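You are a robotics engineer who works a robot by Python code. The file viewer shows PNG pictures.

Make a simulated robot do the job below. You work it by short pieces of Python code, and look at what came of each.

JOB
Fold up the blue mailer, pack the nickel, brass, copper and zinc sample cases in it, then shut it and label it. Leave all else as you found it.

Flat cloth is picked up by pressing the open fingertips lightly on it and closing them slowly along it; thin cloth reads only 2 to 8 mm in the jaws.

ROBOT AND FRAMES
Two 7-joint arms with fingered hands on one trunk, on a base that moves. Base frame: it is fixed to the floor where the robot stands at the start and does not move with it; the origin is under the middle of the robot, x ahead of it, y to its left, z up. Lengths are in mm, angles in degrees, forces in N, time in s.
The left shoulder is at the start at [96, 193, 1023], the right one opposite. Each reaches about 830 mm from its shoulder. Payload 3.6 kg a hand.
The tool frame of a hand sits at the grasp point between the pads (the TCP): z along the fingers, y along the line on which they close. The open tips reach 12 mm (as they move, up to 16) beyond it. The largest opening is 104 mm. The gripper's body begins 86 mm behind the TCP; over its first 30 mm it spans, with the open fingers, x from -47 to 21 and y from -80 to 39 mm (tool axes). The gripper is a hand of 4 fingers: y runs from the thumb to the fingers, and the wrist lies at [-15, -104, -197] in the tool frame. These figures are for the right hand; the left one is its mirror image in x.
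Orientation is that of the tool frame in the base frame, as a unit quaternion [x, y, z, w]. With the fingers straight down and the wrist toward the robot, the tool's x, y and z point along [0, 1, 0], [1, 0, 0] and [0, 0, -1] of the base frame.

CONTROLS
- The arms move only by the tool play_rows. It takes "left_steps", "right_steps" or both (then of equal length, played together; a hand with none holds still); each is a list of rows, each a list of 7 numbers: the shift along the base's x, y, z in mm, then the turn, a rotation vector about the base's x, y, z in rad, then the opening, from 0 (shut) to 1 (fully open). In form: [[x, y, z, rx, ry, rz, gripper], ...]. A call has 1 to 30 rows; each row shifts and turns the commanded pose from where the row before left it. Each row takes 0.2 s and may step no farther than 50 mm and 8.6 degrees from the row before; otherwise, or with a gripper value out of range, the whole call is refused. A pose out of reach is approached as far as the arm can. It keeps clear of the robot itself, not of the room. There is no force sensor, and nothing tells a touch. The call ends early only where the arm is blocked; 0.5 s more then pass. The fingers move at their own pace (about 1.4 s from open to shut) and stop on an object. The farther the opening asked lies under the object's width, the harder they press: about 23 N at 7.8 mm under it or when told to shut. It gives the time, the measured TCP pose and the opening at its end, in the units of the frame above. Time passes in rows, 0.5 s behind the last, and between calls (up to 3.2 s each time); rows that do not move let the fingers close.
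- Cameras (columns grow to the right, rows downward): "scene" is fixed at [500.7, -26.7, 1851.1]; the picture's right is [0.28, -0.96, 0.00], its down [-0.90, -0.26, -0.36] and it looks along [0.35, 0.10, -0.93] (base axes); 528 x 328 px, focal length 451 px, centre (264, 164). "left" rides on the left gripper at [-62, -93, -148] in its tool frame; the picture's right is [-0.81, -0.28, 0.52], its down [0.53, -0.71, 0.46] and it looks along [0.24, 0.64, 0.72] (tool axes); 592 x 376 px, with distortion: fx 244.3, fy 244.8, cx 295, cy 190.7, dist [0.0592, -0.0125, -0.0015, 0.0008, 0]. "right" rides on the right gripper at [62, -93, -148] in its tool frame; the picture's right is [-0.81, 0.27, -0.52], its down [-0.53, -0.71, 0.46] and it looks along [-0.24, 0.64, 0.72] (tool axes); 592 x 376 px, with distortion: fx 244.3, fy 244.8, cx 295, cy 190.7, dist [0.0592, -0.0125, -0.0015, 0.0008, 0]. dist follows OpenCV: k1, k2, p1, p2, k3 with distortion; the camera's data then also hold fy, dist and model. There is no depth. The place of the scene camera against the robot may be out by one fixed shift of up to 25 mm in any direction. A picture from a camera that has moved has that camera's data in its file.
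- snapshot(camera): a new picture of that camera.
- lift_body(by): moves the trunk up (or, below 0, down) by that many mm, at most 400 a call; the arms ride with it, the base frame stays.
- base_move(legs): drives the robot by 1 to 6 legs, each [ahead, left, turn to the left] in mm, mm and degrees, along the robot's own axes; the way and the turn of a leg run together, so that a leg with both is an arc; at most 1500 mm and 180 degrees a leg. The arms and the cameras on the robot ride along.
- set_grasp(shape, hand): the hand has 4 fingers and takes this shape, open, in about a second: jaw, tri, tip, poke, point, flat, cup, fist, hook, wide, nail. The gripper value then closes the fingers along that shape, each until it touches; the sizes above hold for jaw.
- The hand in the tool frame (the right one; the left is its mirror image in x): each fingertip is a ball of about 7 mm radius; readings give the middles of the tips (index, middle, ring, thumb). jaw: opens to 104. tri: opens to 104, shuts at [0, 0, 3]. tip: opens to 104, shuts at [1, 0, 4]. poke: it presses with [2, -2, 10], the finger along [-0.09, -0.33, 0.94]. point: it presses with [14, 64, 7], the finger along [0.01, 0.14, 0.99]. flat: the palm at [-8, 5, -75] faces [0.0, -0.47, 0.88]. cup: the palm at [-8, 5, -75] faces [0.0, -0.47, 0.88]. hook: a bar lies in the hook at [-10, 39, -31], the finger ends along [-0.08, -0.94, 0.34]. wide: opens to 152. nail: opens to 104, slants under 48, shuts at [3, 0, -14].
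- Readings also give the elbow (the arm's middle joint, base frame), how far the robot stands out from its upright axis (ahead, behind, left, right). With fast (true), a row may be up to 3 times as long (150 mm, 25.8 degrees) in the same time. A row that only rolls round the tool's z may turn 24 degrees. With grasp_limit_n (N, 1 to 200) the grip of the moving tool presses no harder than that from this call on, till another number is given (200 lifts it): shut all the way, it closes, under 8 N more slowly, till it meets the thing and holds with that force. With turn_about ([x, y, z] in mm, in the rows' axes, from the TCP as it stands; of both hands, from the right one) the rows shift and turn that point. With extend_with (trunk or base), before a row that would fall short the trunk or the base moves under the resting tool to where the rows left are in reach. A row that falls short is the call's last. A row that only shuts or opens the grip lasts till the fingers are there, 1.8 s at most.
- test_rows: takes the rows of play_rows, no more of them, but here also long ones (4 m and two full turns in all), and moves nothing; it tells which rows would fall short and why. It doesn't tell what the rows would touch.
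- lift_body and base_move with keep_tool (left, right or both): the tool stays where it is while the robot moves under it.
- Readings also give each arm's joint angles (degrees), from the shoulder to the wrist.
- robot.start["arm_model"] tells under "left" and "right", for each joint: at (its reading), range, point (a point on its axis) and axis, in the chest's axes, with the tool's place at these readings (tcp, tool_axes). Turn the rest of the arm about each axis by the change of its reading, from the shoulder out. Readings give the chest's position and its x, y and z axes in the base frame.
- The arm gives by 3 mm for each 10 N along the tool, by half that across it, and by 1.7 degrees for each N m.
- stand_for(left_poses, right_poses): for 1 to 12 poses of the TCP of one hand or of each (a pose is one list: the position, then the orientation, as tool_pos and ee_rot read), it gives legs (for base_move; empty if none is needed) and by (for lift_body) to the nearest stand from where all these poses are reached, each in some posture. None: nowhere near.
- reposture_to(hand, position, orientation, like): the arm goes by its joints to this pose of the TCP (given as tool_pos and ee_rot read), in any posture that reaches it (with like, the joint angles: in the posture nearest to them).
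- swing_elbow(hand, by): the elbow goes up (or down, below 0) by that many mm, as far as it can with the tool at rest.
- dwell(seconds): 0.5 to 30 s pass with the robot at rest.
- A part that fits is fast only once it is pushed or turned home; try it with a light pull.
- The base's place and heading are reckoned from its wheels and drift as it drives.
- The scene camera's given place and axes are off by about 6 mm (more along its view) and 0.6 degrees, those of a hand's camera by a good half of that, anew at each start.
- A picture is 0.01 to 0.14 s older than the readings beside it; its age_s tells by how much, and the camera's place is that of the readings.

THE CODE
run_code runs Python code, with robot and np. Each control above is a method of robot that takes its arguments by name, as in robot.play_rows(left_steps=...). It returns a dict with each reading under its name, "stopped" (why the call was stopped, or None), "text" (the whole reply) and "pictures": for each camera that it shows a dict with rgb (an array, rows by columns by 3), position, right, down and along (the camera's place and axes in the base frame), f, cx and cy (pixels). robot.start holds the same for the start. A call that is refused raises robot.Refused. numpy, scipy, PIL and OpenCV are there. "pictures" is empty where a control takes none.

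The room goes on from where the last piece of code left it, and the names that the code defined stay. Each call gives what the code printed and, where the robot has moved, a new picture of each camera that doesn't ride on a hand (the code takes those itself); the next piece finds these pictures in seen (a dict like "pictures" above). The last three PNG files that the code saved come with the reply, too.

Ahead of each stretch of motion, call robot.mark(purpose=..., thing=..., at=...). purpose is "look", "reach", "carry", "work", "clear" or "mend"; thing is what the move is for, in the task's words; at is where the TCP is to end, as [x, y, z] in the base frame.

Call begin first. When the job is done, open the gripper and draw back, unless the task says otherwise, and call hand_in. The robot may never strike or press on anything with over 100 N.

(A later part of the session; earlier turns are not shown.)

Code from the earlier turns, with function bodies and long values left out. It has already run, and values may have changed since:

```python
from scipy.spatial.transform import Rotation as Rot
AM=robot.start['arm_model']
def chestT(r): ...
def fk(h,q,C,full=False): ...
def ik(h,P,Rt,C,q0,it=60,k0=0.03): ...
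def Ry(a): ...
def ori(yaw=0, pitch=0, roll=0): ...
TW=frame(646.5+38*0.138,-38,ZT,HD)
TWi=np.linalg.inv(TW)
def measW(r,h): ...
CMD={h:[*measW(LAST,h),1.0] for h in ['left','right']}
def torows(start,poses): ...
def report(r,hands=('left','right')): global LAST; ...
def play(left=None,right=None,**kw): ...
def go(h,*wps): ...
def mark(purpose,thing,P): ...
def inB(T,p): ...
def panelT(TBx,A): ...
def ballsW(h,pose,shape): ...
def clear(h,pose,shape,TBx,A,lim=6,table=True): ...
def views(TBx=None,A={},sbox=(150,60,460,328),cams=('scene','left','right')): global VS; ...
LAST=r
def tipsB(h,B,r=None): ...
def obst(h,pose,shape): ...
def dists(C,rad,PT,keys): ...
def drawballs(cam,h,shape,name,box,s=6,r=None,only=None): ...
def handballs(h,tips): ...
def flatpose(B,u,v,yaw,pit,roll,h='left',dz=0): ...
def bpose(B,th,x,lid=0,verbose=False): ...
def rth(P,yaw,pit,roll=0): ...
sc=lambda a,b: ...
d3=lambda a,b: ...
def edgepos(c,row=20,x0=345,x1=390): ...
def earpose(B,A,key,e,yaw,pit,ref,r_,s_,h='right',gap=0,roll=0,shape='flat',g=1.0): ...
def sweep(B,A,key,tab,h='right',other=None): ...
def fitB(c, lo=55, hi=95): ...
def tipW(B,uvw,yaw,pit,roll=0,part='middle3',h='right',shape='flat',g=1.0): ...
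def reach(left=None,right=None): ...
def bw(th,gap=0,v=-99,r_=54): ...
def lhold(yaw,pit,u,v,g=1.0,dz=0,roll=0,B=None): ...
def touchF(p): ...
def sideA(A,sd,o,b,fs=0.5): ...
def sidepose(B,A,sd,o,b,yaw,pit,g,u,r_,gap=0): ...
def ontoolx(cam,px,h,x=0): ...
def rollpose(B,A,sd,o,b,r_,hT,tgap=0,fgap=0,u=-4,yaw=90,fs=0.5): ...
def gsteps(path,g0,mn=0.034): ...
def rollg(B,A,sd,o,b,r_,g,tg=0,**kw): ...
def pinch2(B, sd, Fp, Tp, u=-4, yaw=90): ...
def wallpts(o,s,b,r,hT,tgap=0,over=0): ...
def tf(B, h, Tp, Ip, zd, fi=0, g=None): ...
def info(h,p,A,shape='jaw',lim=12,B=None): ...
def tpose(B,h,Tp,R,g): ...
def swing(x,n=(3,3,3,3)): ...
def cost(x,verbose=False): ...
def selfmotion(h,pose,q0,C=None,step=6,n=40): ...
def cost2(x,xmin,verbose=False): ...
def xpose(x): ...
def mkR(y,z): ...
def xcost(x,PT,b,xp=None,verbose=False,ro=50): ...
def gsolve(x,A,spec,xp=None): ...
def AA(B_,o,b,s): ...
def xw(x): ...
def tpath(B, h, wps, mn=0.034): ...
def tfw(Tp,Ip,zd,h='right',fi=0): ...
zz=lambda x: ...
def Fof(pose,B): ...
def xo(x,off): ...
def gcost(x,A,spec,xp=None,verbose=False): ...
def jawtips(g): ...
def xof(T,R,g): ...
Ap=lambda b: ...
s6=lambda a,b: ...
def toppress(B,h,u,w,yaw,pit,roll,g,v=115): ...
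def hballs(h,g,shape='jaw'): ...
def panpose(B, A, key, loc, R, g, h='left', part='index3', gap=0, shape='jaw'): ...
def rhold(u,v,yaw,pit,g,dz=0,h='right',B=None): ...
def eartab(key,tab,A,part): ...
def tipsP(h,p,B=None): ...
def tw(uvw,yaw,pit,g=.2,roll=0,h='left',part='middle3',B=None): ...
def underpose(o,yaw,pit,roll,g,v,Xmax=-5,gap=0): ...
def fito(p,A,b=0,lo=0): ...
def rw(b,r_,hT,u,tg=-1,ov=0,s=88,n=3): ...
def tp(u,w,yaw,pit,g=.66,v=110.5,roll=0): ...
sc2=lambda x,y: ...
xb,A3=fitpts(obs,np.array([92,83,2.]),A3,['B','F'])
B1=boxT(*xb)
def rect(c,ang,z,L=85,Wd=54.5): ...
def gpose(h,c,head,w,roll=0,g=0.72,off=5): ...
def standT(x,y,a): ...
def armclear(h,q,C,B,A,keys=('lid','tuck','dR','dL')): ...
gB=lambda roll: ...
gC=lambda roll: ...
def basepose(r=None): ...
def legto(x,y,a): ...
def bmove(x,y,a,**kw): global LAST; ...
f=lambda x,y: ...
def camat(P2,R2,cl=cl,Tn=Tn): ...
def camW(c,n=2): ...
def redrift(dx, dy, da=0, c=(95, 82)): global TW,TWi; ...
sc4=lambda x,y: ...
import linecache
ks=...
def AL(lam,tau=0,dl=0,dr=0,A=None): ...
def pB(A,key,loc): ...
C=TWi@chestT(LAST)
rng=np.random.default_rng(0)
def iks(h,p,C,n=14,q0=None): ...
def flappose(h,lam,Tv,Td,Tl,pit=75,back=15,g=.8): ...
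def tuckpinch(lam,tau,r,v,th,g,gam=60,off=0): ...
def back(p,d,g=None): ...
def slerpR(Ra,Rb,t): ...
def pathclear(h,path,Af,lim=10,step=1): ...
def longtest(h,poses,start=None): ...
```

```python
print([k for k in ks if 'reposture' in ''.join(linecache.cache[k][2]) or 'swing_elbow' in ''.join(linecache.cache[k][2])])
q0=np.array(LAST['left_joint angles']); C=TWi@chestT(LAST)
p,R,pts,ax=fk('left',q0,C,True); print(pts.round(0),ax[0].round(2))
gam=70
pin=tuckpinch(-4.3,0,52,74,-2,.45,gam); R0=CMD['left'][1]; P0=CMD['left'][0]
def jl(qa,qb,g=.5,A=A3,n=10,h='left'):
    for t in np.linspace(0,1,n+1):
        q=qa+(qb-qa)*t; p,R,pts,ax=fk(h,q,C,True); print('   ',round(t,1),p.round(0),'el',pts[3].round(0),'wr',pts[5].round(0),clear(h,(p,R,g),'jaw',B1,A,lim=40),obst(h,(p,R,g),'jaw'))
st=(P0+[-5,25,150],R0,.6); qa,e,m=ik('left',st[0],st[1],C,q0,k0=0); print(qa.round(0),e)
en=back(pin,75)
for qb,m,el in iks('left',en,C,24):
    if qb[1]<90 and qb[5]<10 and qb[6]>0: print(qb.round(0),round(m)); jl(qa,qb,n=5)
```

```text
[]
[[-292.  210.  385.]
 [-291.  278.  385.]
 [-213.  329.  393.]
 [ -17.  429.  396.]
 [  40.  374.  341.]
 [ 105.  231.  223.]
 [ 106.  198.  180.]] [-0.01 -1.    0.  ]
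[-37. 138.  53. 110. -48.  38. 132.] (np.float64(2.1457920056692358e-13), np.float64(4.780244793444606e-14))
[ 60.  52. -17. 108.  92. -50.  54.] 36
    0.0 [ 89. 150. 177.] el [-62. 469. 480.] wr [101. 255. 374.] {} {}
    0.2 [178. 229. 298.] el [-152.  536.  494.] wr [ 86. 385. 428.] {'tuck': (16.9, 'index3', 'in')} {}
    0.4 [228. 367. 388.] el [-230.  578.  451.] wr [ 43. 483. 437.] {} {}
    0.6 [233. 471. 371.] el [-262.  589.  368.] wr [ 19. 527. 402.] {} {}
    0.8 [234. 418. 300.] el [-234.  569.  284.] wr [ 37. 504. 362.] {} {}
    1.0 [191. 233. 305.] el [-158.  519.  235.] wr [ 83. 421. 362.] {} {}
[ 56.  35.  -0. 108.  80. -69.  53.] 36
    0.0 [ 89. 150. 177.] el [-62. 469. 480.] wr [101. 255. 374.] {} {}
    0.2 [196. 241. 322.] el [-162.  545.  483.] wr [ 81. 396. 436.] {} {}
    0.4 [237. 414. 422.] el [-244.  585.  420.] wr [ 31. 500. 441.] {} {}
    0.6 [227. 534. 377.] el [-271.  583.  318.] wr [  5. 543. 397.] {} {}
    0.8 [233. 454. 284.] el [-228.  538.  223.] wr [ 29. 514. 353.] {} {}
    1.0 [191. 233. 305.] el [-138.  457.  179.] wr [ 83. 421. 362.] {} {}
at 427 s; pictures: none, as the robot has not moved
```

```python
WL=np.array([15,-104,-197.])
fold=[tuckpinch(-4.3,t,52,74,t-2,0,gam) for t in (25,50,75,104)]
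rest=[back(fold[-1],70,.5),flappose('left',-4.3,200,-20,65),flappose('left',-4.3,162,-8,65),flappose('left',0,115,48,98),flappose('left',55,115,48,98)]
res={}
for wr in [(-40,446,370),(-60,430,370),(-20,480,370),(-60,460,350),(-80,410,350),(-40,470,320),(-20,510,370)]:
  for t in (.8,):
    Rv=slerpR(R0,pin[1],t); Pv=np.array(wr,float)-Rv@WL
    wps=[(P0+[0,2,45],R0,.62,3),(P0+[-5,20,115],slerpR(R0,pin[1],.1),.62,3),(Pv,Rv,.5,8),(back(pin,68)[0]+[-4,0,0],pin[1],.45,6),(pin[0],pin[1],.45,4)]
    lp=go('left',*wps); print(wr,Pv.round(0),longtest('left',lp[1:6:2]+lp[6:20]+lp[20::3]+fold+rest).split('\n')[0][:150])
```

```text
(-40, 446, 370) [ 27. 248. 293.] left hand would fall short: row 25, 26 (row 25: joint 1, 2 at its end (1 is at the shoulder); short by 32.0 mm and 11.0 degrees; another posture of th
(-60, 430, 370) [  7. 232. 293.] left hand would fall short: row 25, 26 (row 25: joint 1, 2 at its end (1 is at the shoulder); short by 32.0 mm and 10.0 degrees; another posture of th
(-20, 480, 370) [ 47. 282. 293.] left hand would fall short: row 11, 12, 13, 14, 15, 16, 17, 18, 19, 20, 25, 26 (row 11: joint 1, 7 at its end (1 is at the shoulder); short by 9.0 mm 
(-60, 460, 350) [  7. 262. 273.] left hand would fall short: row 11, 12, 13, 14, 15, 16, 17, 18, 19, 20, 25, 26 (row 11: joint 1, 7 at its end (1 is at the shoulder); short by 6.0 mm 
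(-80, 410, 350) [-13. 212. 273.] left hand would fall short: row 25, 26 (row 25: joint 1, 2 at its end (1 is at the shoulder); short by 32.0 mm and 11.0 degrees; another posture of th
(-40, 470, 320) [ 27. 272. 243.] left hand would fall short: row 13, 14, 15, 16, 17, 18, 19, 20, 21, 22, 23, 24, 25, 26, 27, 28 (row 13: joint 1, 7 at its end (1 is at the shoulder); 
(-20, 510, 370) [ 47. 312. 293.] left hand would fall short: row 12, 13, 14, 15, 16, 17, 18, 19, 20, 25, 26 (row 12: joint 1, 7 at its end (1 is at the shoulder); short by 12.0 mm and
at 427 s; pictures: scene
```

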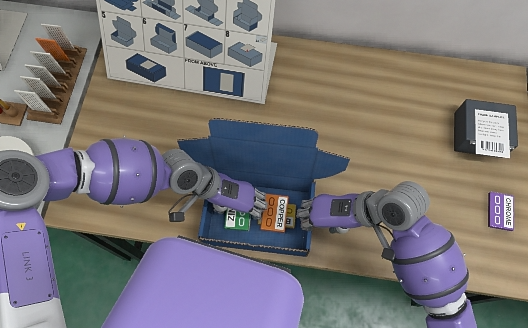

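```python
def jpath(h,qa,qb,n=14,g=.5):
    out=[]
    for t in np.linspace(0,1,n+1):
        p,R=fk(h,qa+(qb-qa)*t,C); out.append((p,R,g))
    return out
def mind(h,path,A):
    PT=panelT(B1,A); m=1e9
    for p in path:
        Cc,rad,nm=ballsW(h,p,'jaw'); D=dists(Cc,rad,PT,('lid','tuck','dL','dR','oL','F','oR')); m=min(m,min(D[k].min() for k in D))
    return m
pre=back(pin,68); cand=[]
ends=[]
for dE in ([-10,10,0],[-60,30,0],[-110,40,-10]):
    E=(pre[0]+dE,pre[1],.45)
    for q_ in ([60,52,-17,108,92,-50,54],[80,60,-45,110,80,-40,65],[100,65,-70,110,70,-30,80],[40,70,0,110,110,-40,40]):
        qb,e,m=ik('left',E[0],E[1],C,q_,k0=0)
        if e[0]<1 and qb[1]<88 and m>8: ends.append((E,qb))
for dS,t in (([-5,25,150],0),([-30,60,170],.2),([-50,90,210],.45),([-60,120,240],.7)):
    S=(P0+dS,slerpR(R0,pin[1],t),.6); qa=q0.copy()
    for s in np.linspace(0.2,1,5): qa,e,m=ik('left',P0+np.array(dS)*s,slerpR(R0,pin[1],t*s),C,qa,it=30,k0=0.02)
    for E,qb in ends:
        jp=jpath('left',qa,qb); Ps=np.array([p[0] for p in jp]); L=np.linalg.norm(np.diff(Ps,axis=0),axis=1).sum()+np.linalg.norm(dS)+np.linalg.norm(E[0]-pre[0])
        d=E[0]-S[0]; tt=np.clip((Ps-S[0])@d/(d@d),0,1); dev=np.linalg.norm(Ps-S[0]-tt[:,None]*d,axis=1).max()
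        cand.append((round(L),round(dev),round(mind('left',jp,A3)),dS,t,qa.round(0),E[0].round(0),qb.round(0)))
for c in sorted(cand,key=lambda c:c[0])[:16]: print(c)
```

```text
(593, 73, 66, [-60, 120, 240], 0.7, array([ 17., 108.,  -7., 126.,   3.,  27., 136.]), array([131., 257., 302.]), array([ 61.,  80., -34., 119., 119., -26.,  42.]))
(601, 105, 47, [-60, 120, 240], 0.7, array([ 17., 108.,  -7., 126.,   3.,  27., 136.]), array([181., 237., 302.]), array([ 92.,  73., -66., 110., 119., -25.,  42.]))
(602, 81, 66, [-60, 120, 240], 0.7, array([ 17., 108.,  -7., 126.,   3.,  27., 136.]), array([131., 257., 302.]), array([ 89.,  84., -66., 119., 128., -22.,  34.]))
(607, 76, 66, [-60, 120, 240], 0.7, array([ 17., 108.,  -7., 126.,   3.,  27., 136.]), array([131., 257., 302.]), array([ 44.,  69., -10., 119., 105., -38.,  51.]))
(609, 105, 47, [-60, 120, 240], 0.7, array([ 17., 108.,  -7., 126.,   3.,  27., 136.]), array([181., 237., 302.]), array([ 71.,  67., -39., 110., 106., -34.,  50.]))
(613, 68, 80, [-60, 120, 240], 0.7, array([ 17., 108.,  -7., 126.,   3.,  27., 136.]), array([ 81., 267., 292.]), array([ 13.,  72.,  17., 127., 110., -35.,  46.]))
(623, 109, 47, [-60, 120, 240], 0.7, array([ 17., 108.,  -7., 126.,   3.,  27., 136.]), array([181., 237., 302.]), array([ 62.,  61., -25., 110.,  99., -42.,  53.]))
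(623, 83, 66, [-60, 120, 240], 0.7, array([ 17., 108.,  -7., 126.,   3.,  27., 136.]), array([131., 257., 302.]), array([ 42.,  63.,  -4., 119., 100., -45.,  53.]))
(627, 74, 81, [-60, 120, 240], 0.7, array([ 17., 108.,  -7., 126.,   3.,  27., 136.]), array([ 81., 267., 292.]), array([ 17.,  67.,  16., 127., 105., -40.,  49.]))
(629, 98, 62, [-50, 90, 210], 0.45, array([-10., 117.,  21., 121.,  -7.,  31., 127.]), array([131., 257., 302.]), array([ 61.,  80., -34., 119., 119., -26.,  42.]))
(640, 115, 47, [-60, 120, 240], 0.7, array([ 17., 108.,  -7., 126.,   3.,  27., 136.]), array([181., 237., 302.]), array([ 57.,  54., -15., 110.,  93., -49.,  54.]))
(641, 86, 52, [-50, 90, 210], 0.45, array([-10., 117.,  21., 121.,  -7.,  31., 127.]), array([ 81., 267., 292.]), array([ 13.,  72.,  17., 127., 110., -35.,  46.]))
(646, 110, 66, [-50, 90, 210], 0.45, array([-10., 117.,  21., 121.,  -7.,  31., 127.]), array([131., 257., 302.]), array([ 89.,  84., -66., 119., 128., -22.,  34.]))
(653, 106, 59, [-50, 90, 210], 0.45, array([-10., 117.,  21., 121.,  -7.,  31., 127.]), array([131., 257., 302.]), array([ 44.,  69., -10., 119., 105., -38.,  51.]))
(655, 143, 47, [-50, 90, 210], 0.45, array([-10., 117.,  21., 121.,  -7.,  31., 127.]), array([181., 237., 302.]), array([ 92.,  73., -66., 110., 119., -25.,  42.]))
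(659, 101, 17, [-30, 60, 170], 0.2, array([-25., 129.,  36., 115., -22.,  32., 122.]), array([ 81., 267., 292.]), array([ 13.,  72.,  17., 127., 110., -35.,  46.]))
at 427 s; pictures: none, as the robot has not moved
```

```python
S=(P0+[-58,115,235],slerpR(R0,pin[1],.65),.5)
lp=go('left',(P0+[0,1,40],R0,.62,3),(P0+[-6,18,112],slerpR(R0,pin[1],.08),.62,3),(*S,8))
lp=gsteps(lp,.62); pathclear('left',lp,A3,12)
holdR=tp(-18,78,86,4,.34,v=-116.5)
rp=[tuple(CMD['right'])]*6+go('right',(*tp(-18,87,86,4,.34,v=-116),3),(*holdR,5))
print(reach(left=lp,right=rp))
mark('reach','tuck flap of the blue mailer',S[0])
r=play(left=lp,right=rp); print(tipsB('right',B1).round(1), r['left_elbow'] if 'left_elbow' in r else [k for k in r])
views(B1,A3,sbox=(120,60,430,328))
```

```text
0 [ 94. 125.  35.] {'sL': (8.7, 'th1', 'out'), 'iL': (7.3, 'th1', 'out')} {}
   1 [ 94. 125.  49.] {'sL': (10.4, 'th2', 'in'), 'iL': (8.9, 'th2', 'out')} {}
   2 [ 94. 126.  67.] {'sL': (11.6, 'th2', 'out'), 'iL': (10.7, 'th2', 'out')} {}
every row is in reach
t 431.3 stopped: None chest [333.6, 2.8, 1195.6]
left W [ 35.67 241.7  262.02] err [-0.07  1.77  0.22] [-0.12  0.01  0.11] w 55.1 q [-25.3, 92.7, 46.2, 124.6, -36.5, 35.0, 168.1] 
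   tips [[-6.3, 35.3, 4.2], [11.7, 34.4, 4.3], [27.3, 35.7, -0.2], [-0.1, -34.5, 2.9]]
right W [ 67.59 -57.56  85.92] err [-1.1   1.64  6.94] [ 0.67 -0.38  0.12] w 34.3 q [53.6, 42.6, -24.7, 109.8, -94.7, 85.1, 130.7] 
   tips [[6.3, 24.1, 4.3], [-11.8, 23.9, 2.9], [-26.7, 24.8, 0.3], [0.1, -26.8, 2.7]]
[[ -36.3 -114.4   84.9]
 [ -18.3 -115.9   86.4]
 [  -3.4 -116.2   89.1]
 [ -33.6 -165.5   82.3]] [324.6, 508.9, 1191.0]
at 431 s; pictures: scene, a.png, b.png, c.png
```

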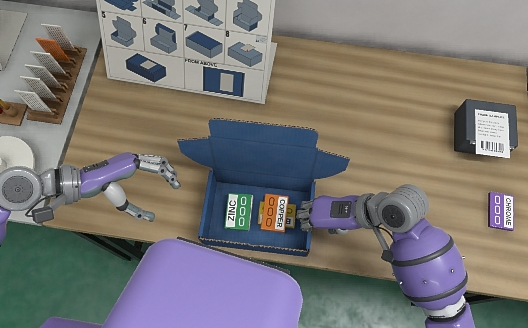

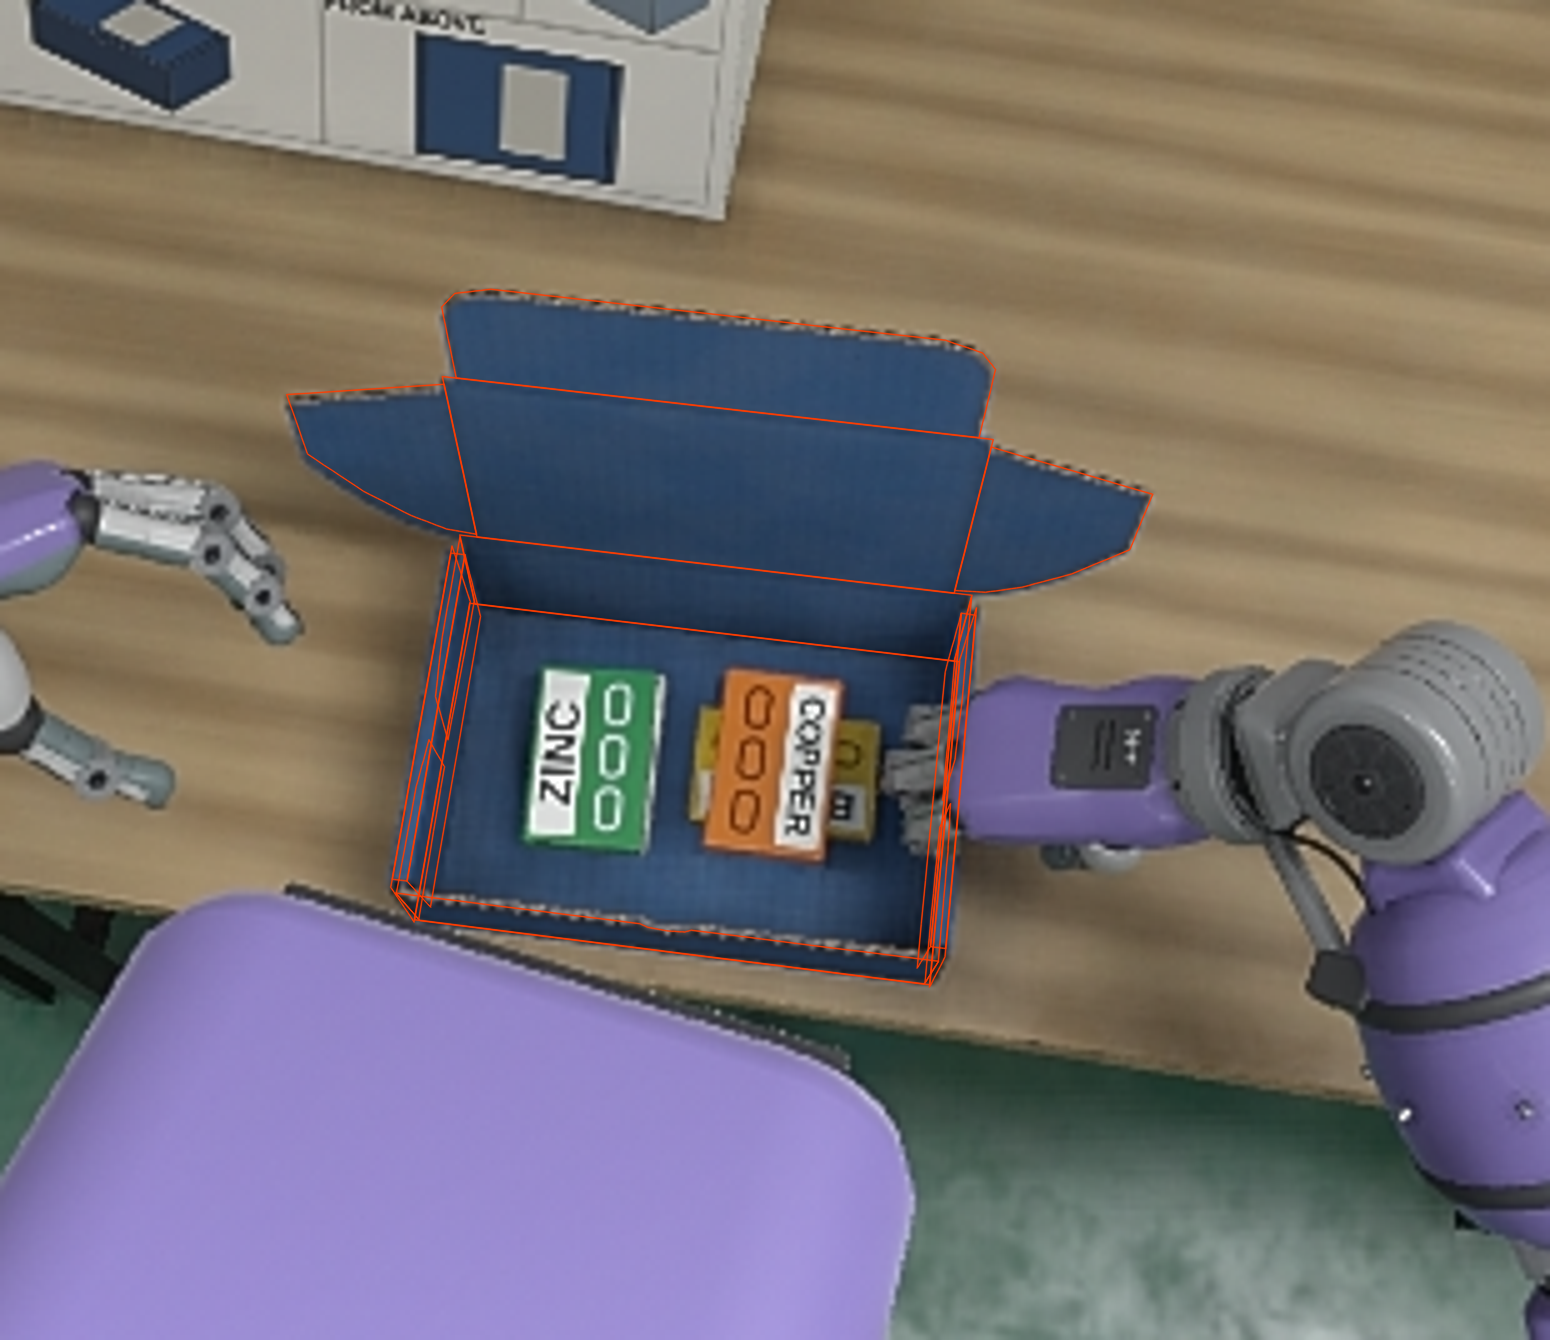

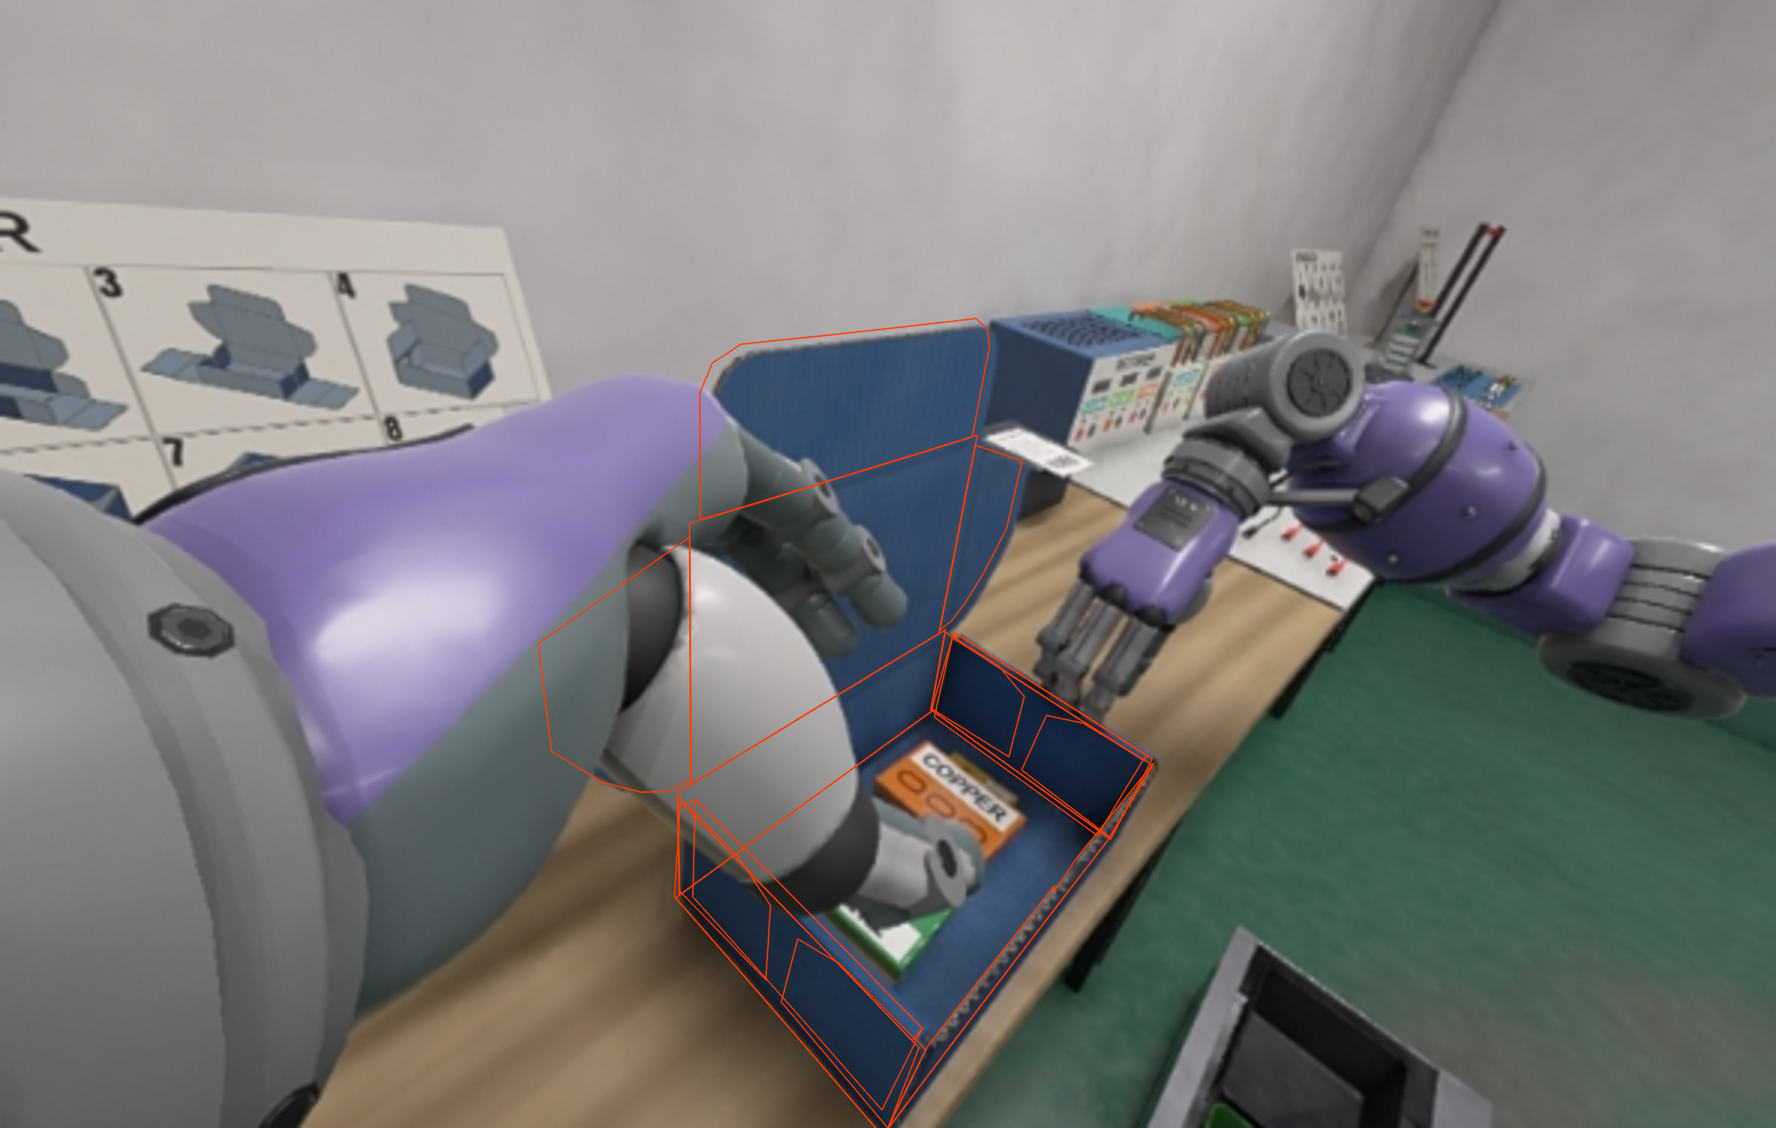

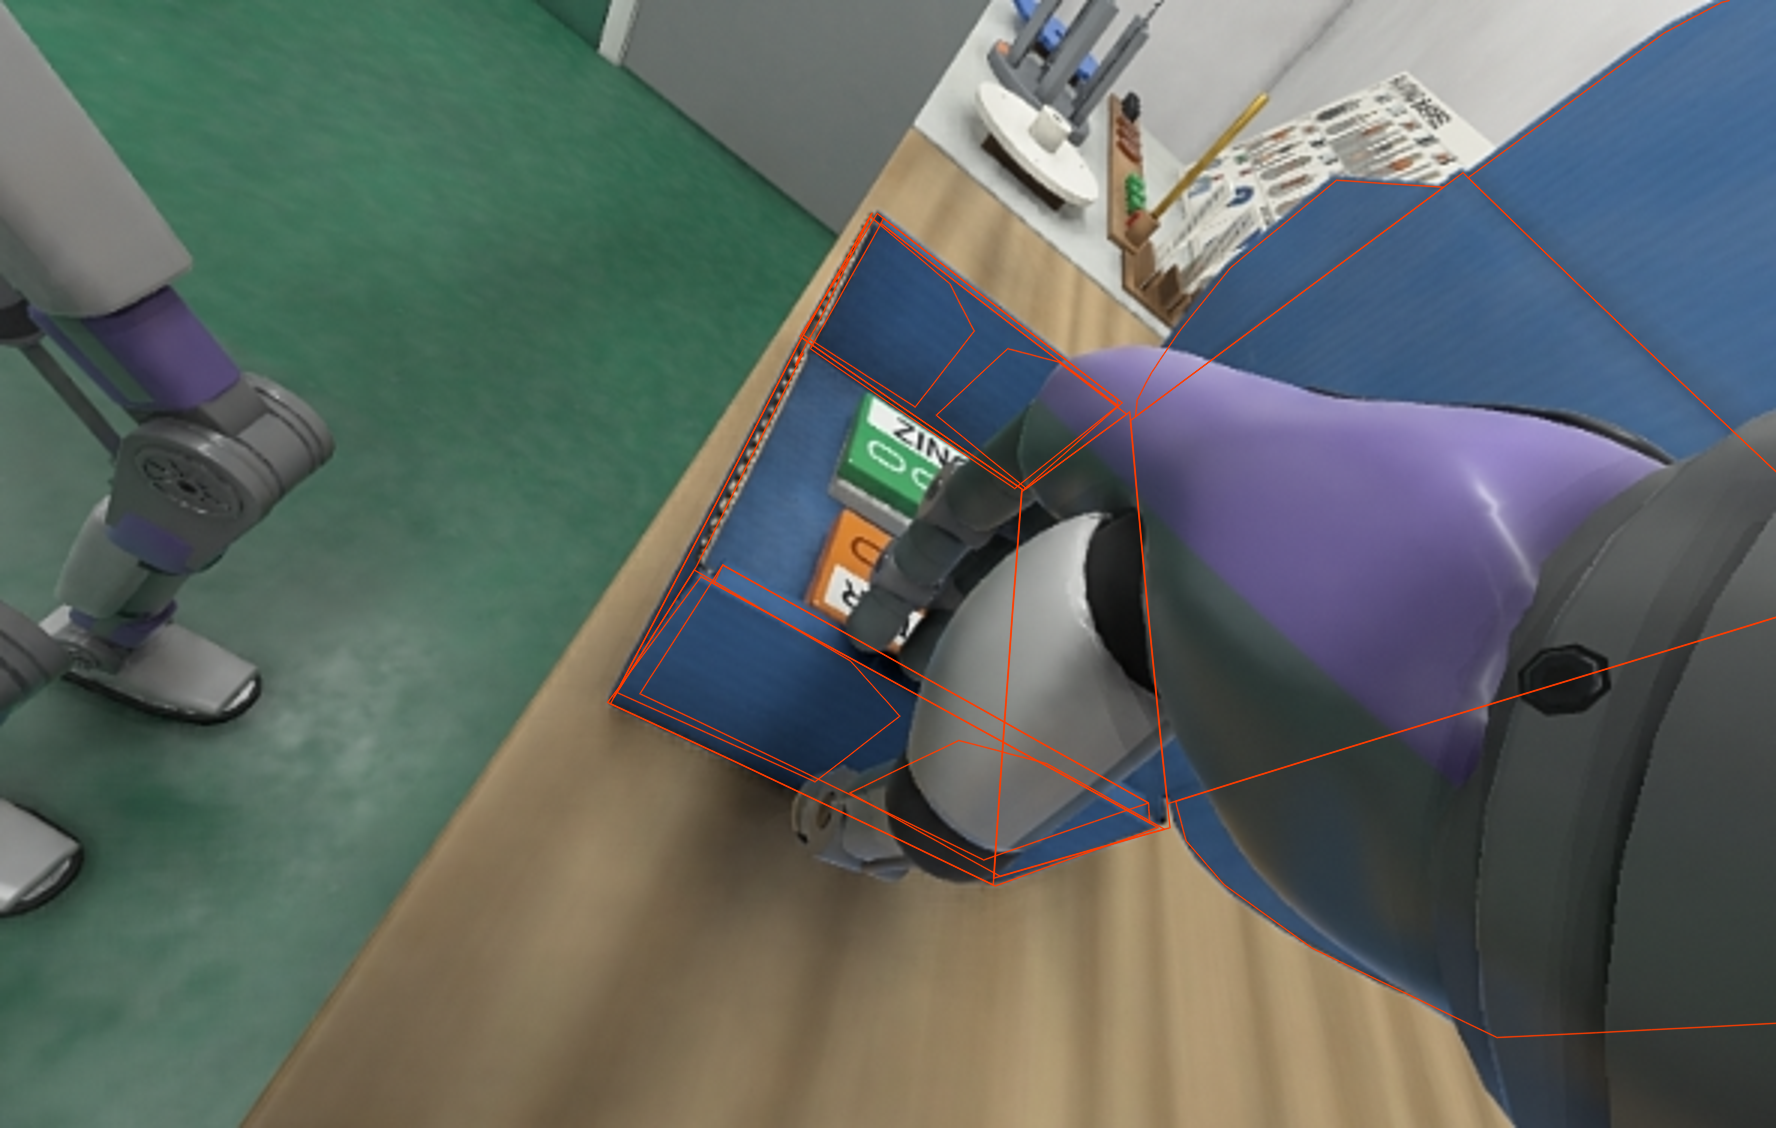

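```python
C=TWi@chestT(LAST); qa=np.array(LAST['left_joint angles'])
for dE in ([-10,10,0],[-35,15,0],[-60,25,0]):
    E=(pre[0]+dE,pre[1],.5)
    for q_ in ([60,52,-17,108,92,-50,54],[75,62,-40,110,95,-40,55],[90,72,-62,112,110,-28,45]):
        qb,e,m=ik('left',E[0],E[1],C,q_,k0=0); jp=jpath('left',qa,qb); Ps=np.array([p[0] for p in jp]); d=E[0]-Ps[0]; tt=np.clip((Ps-Ps[0])@d/(d@d),0,1)
        print(dE,qb.round(0),'L',round(np.linalg.norm(np.diff(Ps,axis=0),axis=1).sum()),'dev',round(np.linalg.norm(Ps-Ps[0]-tt[:,None]*d,axis=1).max()),'clr',round(mind('left',jp,A3)),Ps[::2].round(0).tolist()[1:-1])
# the posture through the fold
q=ik('left',pre[0],pre[1],C,[75,62,-40,110,95,-40,55],k0=0)[0]
for p in [pin]+[tuckpinch(-4.3,t,52,74,t-2,0,gam) for t in range(10,111,10)]:
    q,e,m=ik('left',p[0],p[1],C,q,it=20,k0=0); print(q.round(0),round(m))
```

```text
[-10, 10, 0] [ 58.  54. -15. 110.  93. -49.  54.] L 493 dev 179 clr 47 [[92.0, 271.0, 326.0], [141.0, 324.0, 369.0], [180.0, 378.0, 379.0], [207.0, 405.0, 357.0], [222.0, 385.0, 322.0], [217.0, 321.0, 299.0]]
[-10, 10, 0] [ 69.  66. -36. 110. 104. -35.  51.] L 405 dev 135 clr 47 [[83.0, 261.0, 319.0], [130.0, 299.0, 358.0], [170.0, 339.0, 370.0], [199.0, 360.0, 355.0], [215.0, 347.0, 327.0], [211.0, 300.0, 305.0]]
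[-10, 10, 0] [ 88.  72. -61. 110. 116. -26.  45.] L 356 dev 110 clr 47 [[77.0, 256.0, 316.0], [121.0, 286.0, 353.0], [162.0, 318.0, 364.0], [193.0, 334.0, 351.0], [209.0, 322.0, 326.0], [206.0, 285.0, 306.0]]
[-35, 15, 0] [ 52.  58. -11. 115.  94. -47.  55.] L 448 dev 158 clr 48 [[86.0, 264.0, 325.0], [132.0, 308.0, 368.0], [169.0, 357.0, 380.0], [194.0, 383.0, 362.0], [205.0, 369.0, 329.0], [195.0, 316.0, 304.0]]
[-35, 15, 0] [ 65.  72. -34. 115. 107. -32.  51.] L 360 dev 114 clr 48 [[76.0, 253.0, 317.0], [119.0, 282.0, 356.0], [156.0, 317.0, 370.0], [183.0, 337.0, 358.0], [195.0, 330.0, 332.0], [187.0, 294.0, 309.0]]
[-35, 15, 0] [ 86.  77. -60. 115. 118. -24.  44.] L 322 dev 94 clr 48 [[71.0, 249.0, 315.0], [111.0, 272.0, 352.0], [148.0, 300.0, 365.0], [176.0, 317.0, 355.0], [189.0, 311.0, 331.0], [183.0, 282.0, 309.0]]
[-60, 25, 0] [ 43.  63.  -5. 119.  98. -45.  55.] L 408 dev 138 clr 62 [[81.0, 257.0, 324.0], [124.0, 294.0, 367.0], [158.0, 338.0, 380.0], [181.0, 364.0, 364.0], [187.0, 357.0, 333.0], [172.0, 314.0, 307.0]]
[-60, 25, 0] [ 58.  78. -31. 119. 114. -27.  46.] L 319 dev 92 clr 62 [[69.0, 245.0, 316.0], [107.0, 266.0, 354.0], [143.0, 295.0, 368.0], [167.0, 316.0, 358.0], [175.0, 316.0, 333.0], [163.0, 292.0, 310.0]]
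[-60, 25, 0] [ 83.  83. -59. 119. 123. -22.  39.] L 298 dev 81 clr 62 [[66.0, 242.0, 314.0], [102.0, 260.0, 352.0], [137.0, 286.0, 365.0], [162.0, 304.0, 355.0], [171.0, 304.0, 331.0], [160.0, 284.0, 309.0]]
[ 75.  57. -46. 112.  82. -32.  69.] 32
[ 70.  59. -45. 115.  77. -23.  66.] 29
[ 66.  60. -45. 118.  71. -13.  61.] 26
[ 62.  61. -46. 118.  67.  -3.  56.] 26
[ 62.  62. -51. 118.  63.   9.  51.] 26
[ 61.  62. -55. 115.  56.  19.  47.] 29
[ 61.  60. -57. 112.  49.  29.  44.] 32
[ 60.  58. -59. 107.  42.  38.  41.] 37
[ 60.  55. -60. 101.  35.  48.  38.] 43
[ 61.  51. -60.  95.  29.  57.  35.] 49
[ 62.  47. -61.  87.  24.  66.  32.] 49
[ 63.  43. -61.  79.  18.  75.  28.] 40
at 431 s; pictures: none, as the robot has not moved
```

```python
E=(pre[0]+[-10,10,0],pre[1],.5); qb=ik('left',E[0],E[1],C,[78,64,-44,110,100,-36,52],k0=0)[0]; print(qb.round(0))
mark('reach','tuck flap of the blue mailer',E[0])
try:
    r=robot.reposture_to(hand='left',position=[float(v) for v in (TW@np.r_[E[0],1])[:3]],orientation=[float(v) for v in Rot.from_matrix(TW[:3,:3]@E[1]).as_quat()],like=[float(v) for v in qb])
    CMD['left']=[E[0],E[1],CMD['left'][2]]; report(r); print(r['text'][:300])
    views(B1,A3,sbox=(120,60,430,328),cams=('scene','left'))
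except robot.Refused as e: print('refused',e)
```

```text
[ 73.  68. -41. 110. 107. -33.  50.]
t 435.8 stopped: None chest [333.6, 2.6, 1195.2]
left W [182.53 236.49 303.02] err [ 1.07 -0.16  0.77] [0.17 0.02 0.07] w 54.8 q [74.5, 68.5, -43.0, 109.9, 107.0, -32.3, 50.2] 
   tips [[-6.3, 35.3, 4.2], [11.7, 34.4, 4.3], [27.3, 35.7, -0.2], [-0.1, -34.5, 2.9]]
right W [ 68.04 -57.22  87.42] err [-0.65  1.98  8.44] [ 0.66 -0.49  0.  ] w 34.5 q [53.5, 42.5, -24.3, 109.9, -94.8, 85.4, 130.7] 
   tips [[6.3, 24.1, 4.3], [-11.2, 25.2, 4.4], [-26.7, 24.8, 0.3], [0.1, -26.8, 2.7]]
clock: 435.8
left_tool_pos: [801.1, 218.8, 1105.8]
left_ee_rot: [0.521, 0.633, -0.38, 0.428]
left_gripper_width: 54.8
left_shape: jaw
left_fingertips: [[-6.3, 35.3, 4.2], [11.7, 34.4, 4.3], [27.3, 35.7, -0.2], [-0.1, -34.5, 2.9]]
left_joint angles: [74.5, 68.5, -43.0, 109.9, 107.0, -32.3, 50.2]
left
at 436 s; pictures: scene, a.png, b.png
```

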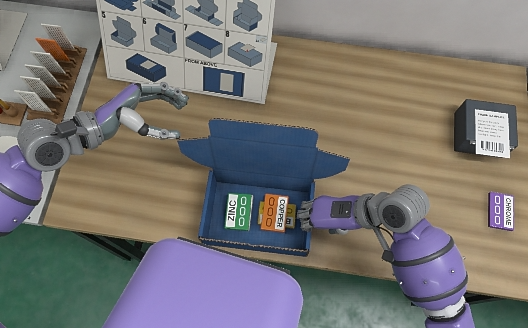

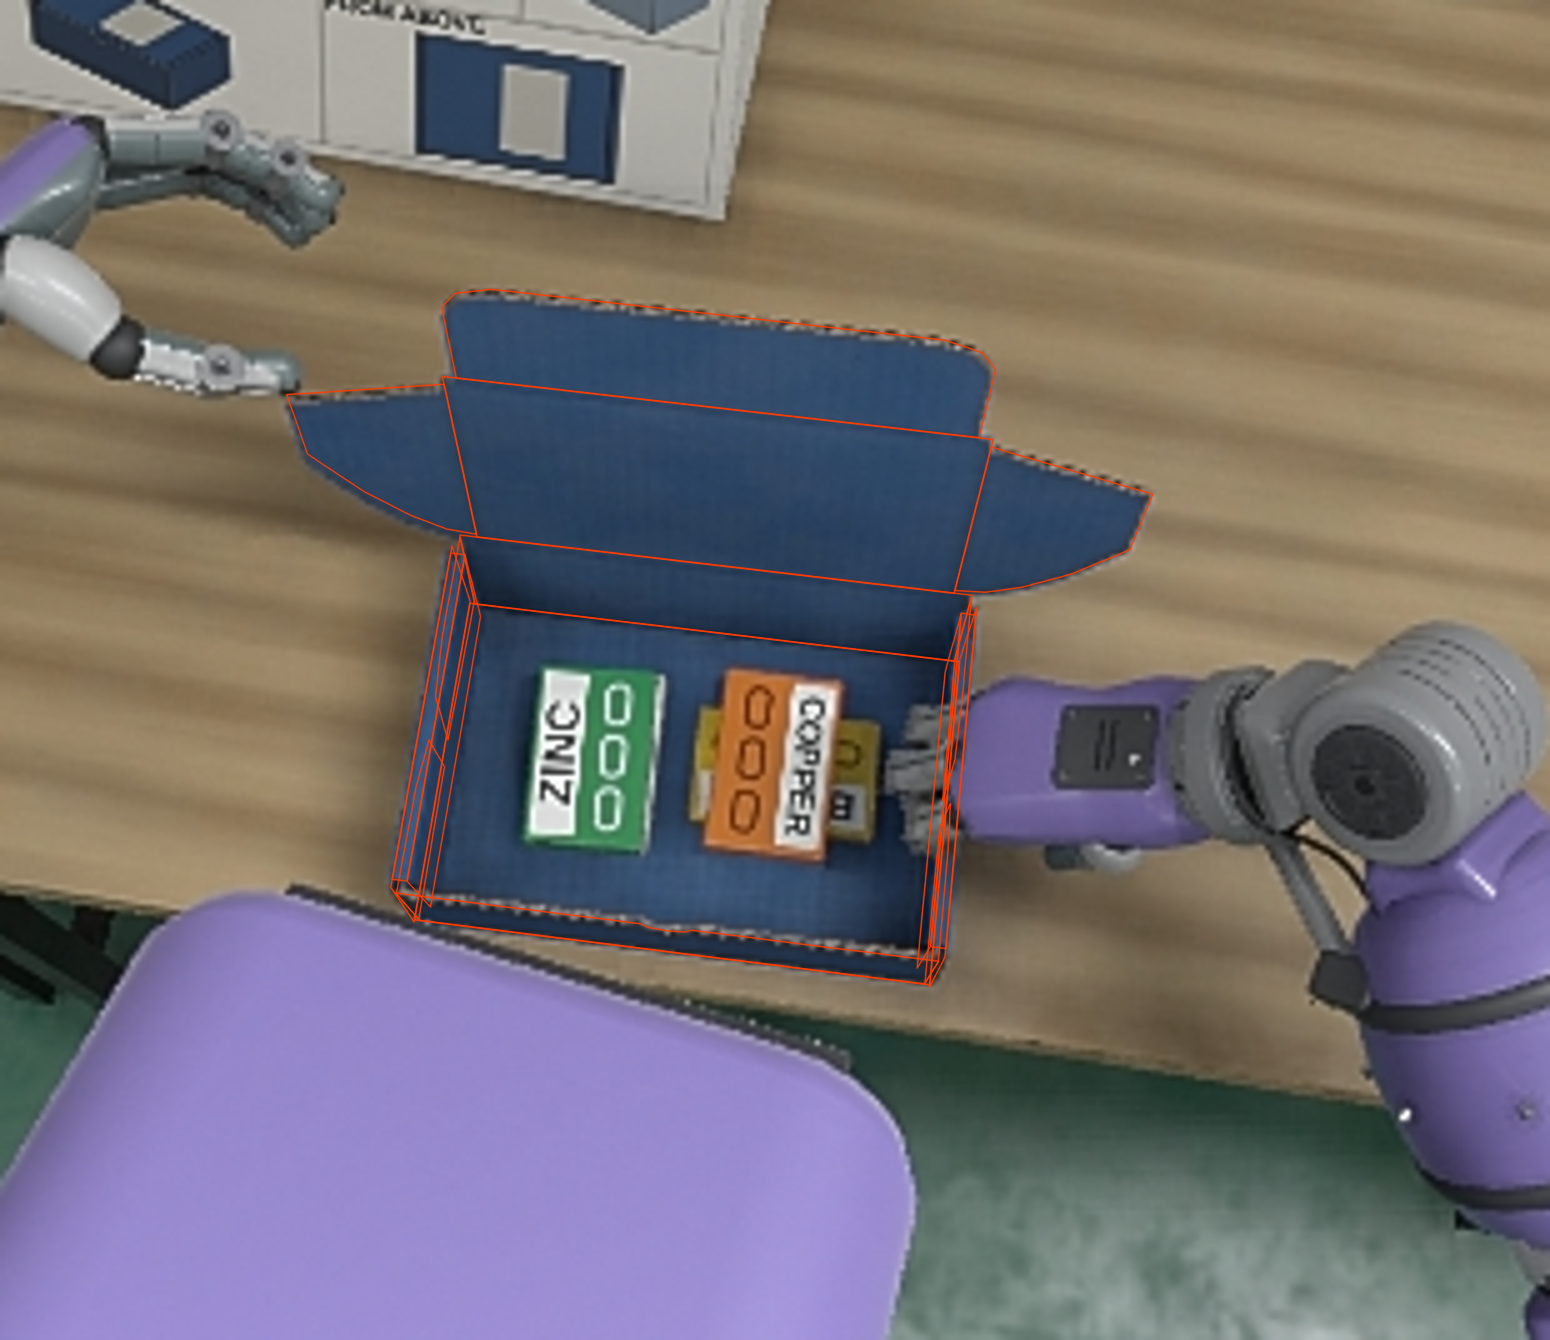

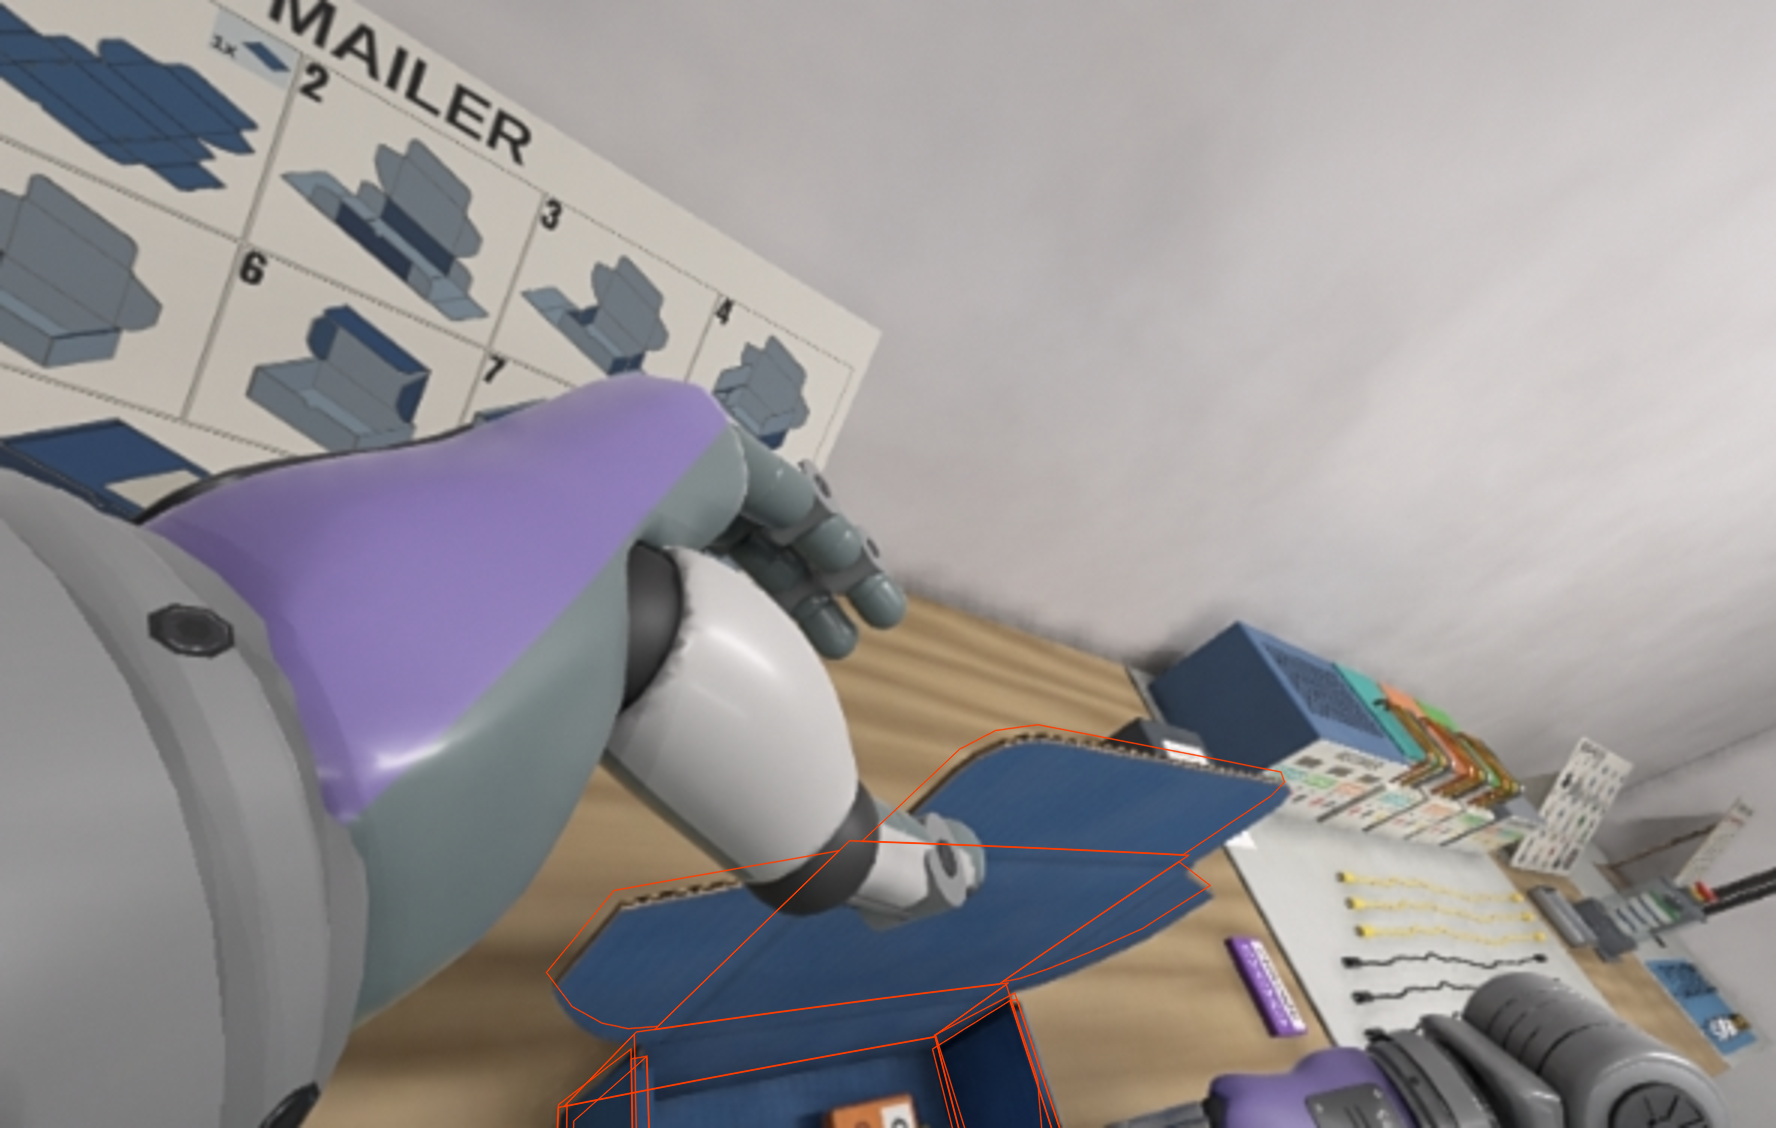

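```python
Pm,Rm_=measW(LAST,'right'); CMD['right']=[np.array([67.8,-57.4,86.3]),Rm_,.34]
holdR=(np.array([68.3,-58.6,79.0]),holdR[1],.34)
pin=tuckpinch(-4.3,0,50,74,0,.2,gam)
lp=gsteps(go('left',(back(pin,35)[0],pin[1],.36,3),(pin[0],pin[1],.2,3)),.5)+[(pin[0],pin[1],0.)]
pathclear('left',lp,A3,10)
fold=[tuckpinch(-4.3,t,50,74,t,0,gam) for t in range(15,106,15)]
rest=[back(fold[-1],70,.5),flappose('left',-4.3,200,-20,65),flappose('left',-4.3,162,-8,65),flappose('left',0,115,48,98),flappose('left',55,115,48,98)]
print(longtest('left',lp+fold+rest).split('\n')[0])
rp=go('right',(*holdR,5))
mark('reach','tuck flap of the blue mailer',pin[0])
r=play(left=lp,right=rp); print(tipsB('right',B1).round(1)); print(tipsB('left',B1).round(1))
views(B1,A3,sbox=(120,60,430,328),cams=('scene','left'))
```

```text
4 [192. 170. 280.] {'tuck': (9.8, 'th3', 'in')} {}
   5 [192. 163. 277.] {'tuck': (7.3, 'th3', 'in')} {}
   6 [192. 163. 277.] {'tuck': (-2.0, 'th3', 'in')} {}
every row is in reach
t 439.1 stopped: None chest [330.8, 1.6, 1195.3]
left W [192.86 162.09 277.02] err [ 0.46 -0.67 -0.01] [ 0.05 -0.01  0.01] w 6.6 q [77.4, 58.3, -50.4, 111.9, 81.9, -27.7, 69.0] 
   tips [[-5.1, 7.9, 1.7], [11.6, 5.8, 2.8], [26.9, 5.6, 0.1], [-0.6, -6.3, 1.5]]
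right W [ 67.62 -58.78  87.42] err [-0.68 -0.18  8.42] [ 0.92 -0.17  0.13] w 34.7 q [53.5, 42.5, -24.2, 109.3, -94.2, 85.3, 130.3] 
   tips [[5.8, 24.3, 4.4], [-11.2, 25.2, 4.4], [-26.7, 24.8, 0.3], [0.1, -26.8, 2.7]]
[[ -35.8 -115.4   86.4]
 [ -18.8 -115.7   86.5]
 [  -3.4 -117.5   90.6]
 [ -33.6 -166.7   83.7]]
[[108.1  73.3 282.5]
 [106.   78.  266.5]
 [105.8  85.7 253. ]
 [ 93.9  75.  278.4]]
at 439 s; pictures: scene, a.png, b.png
```

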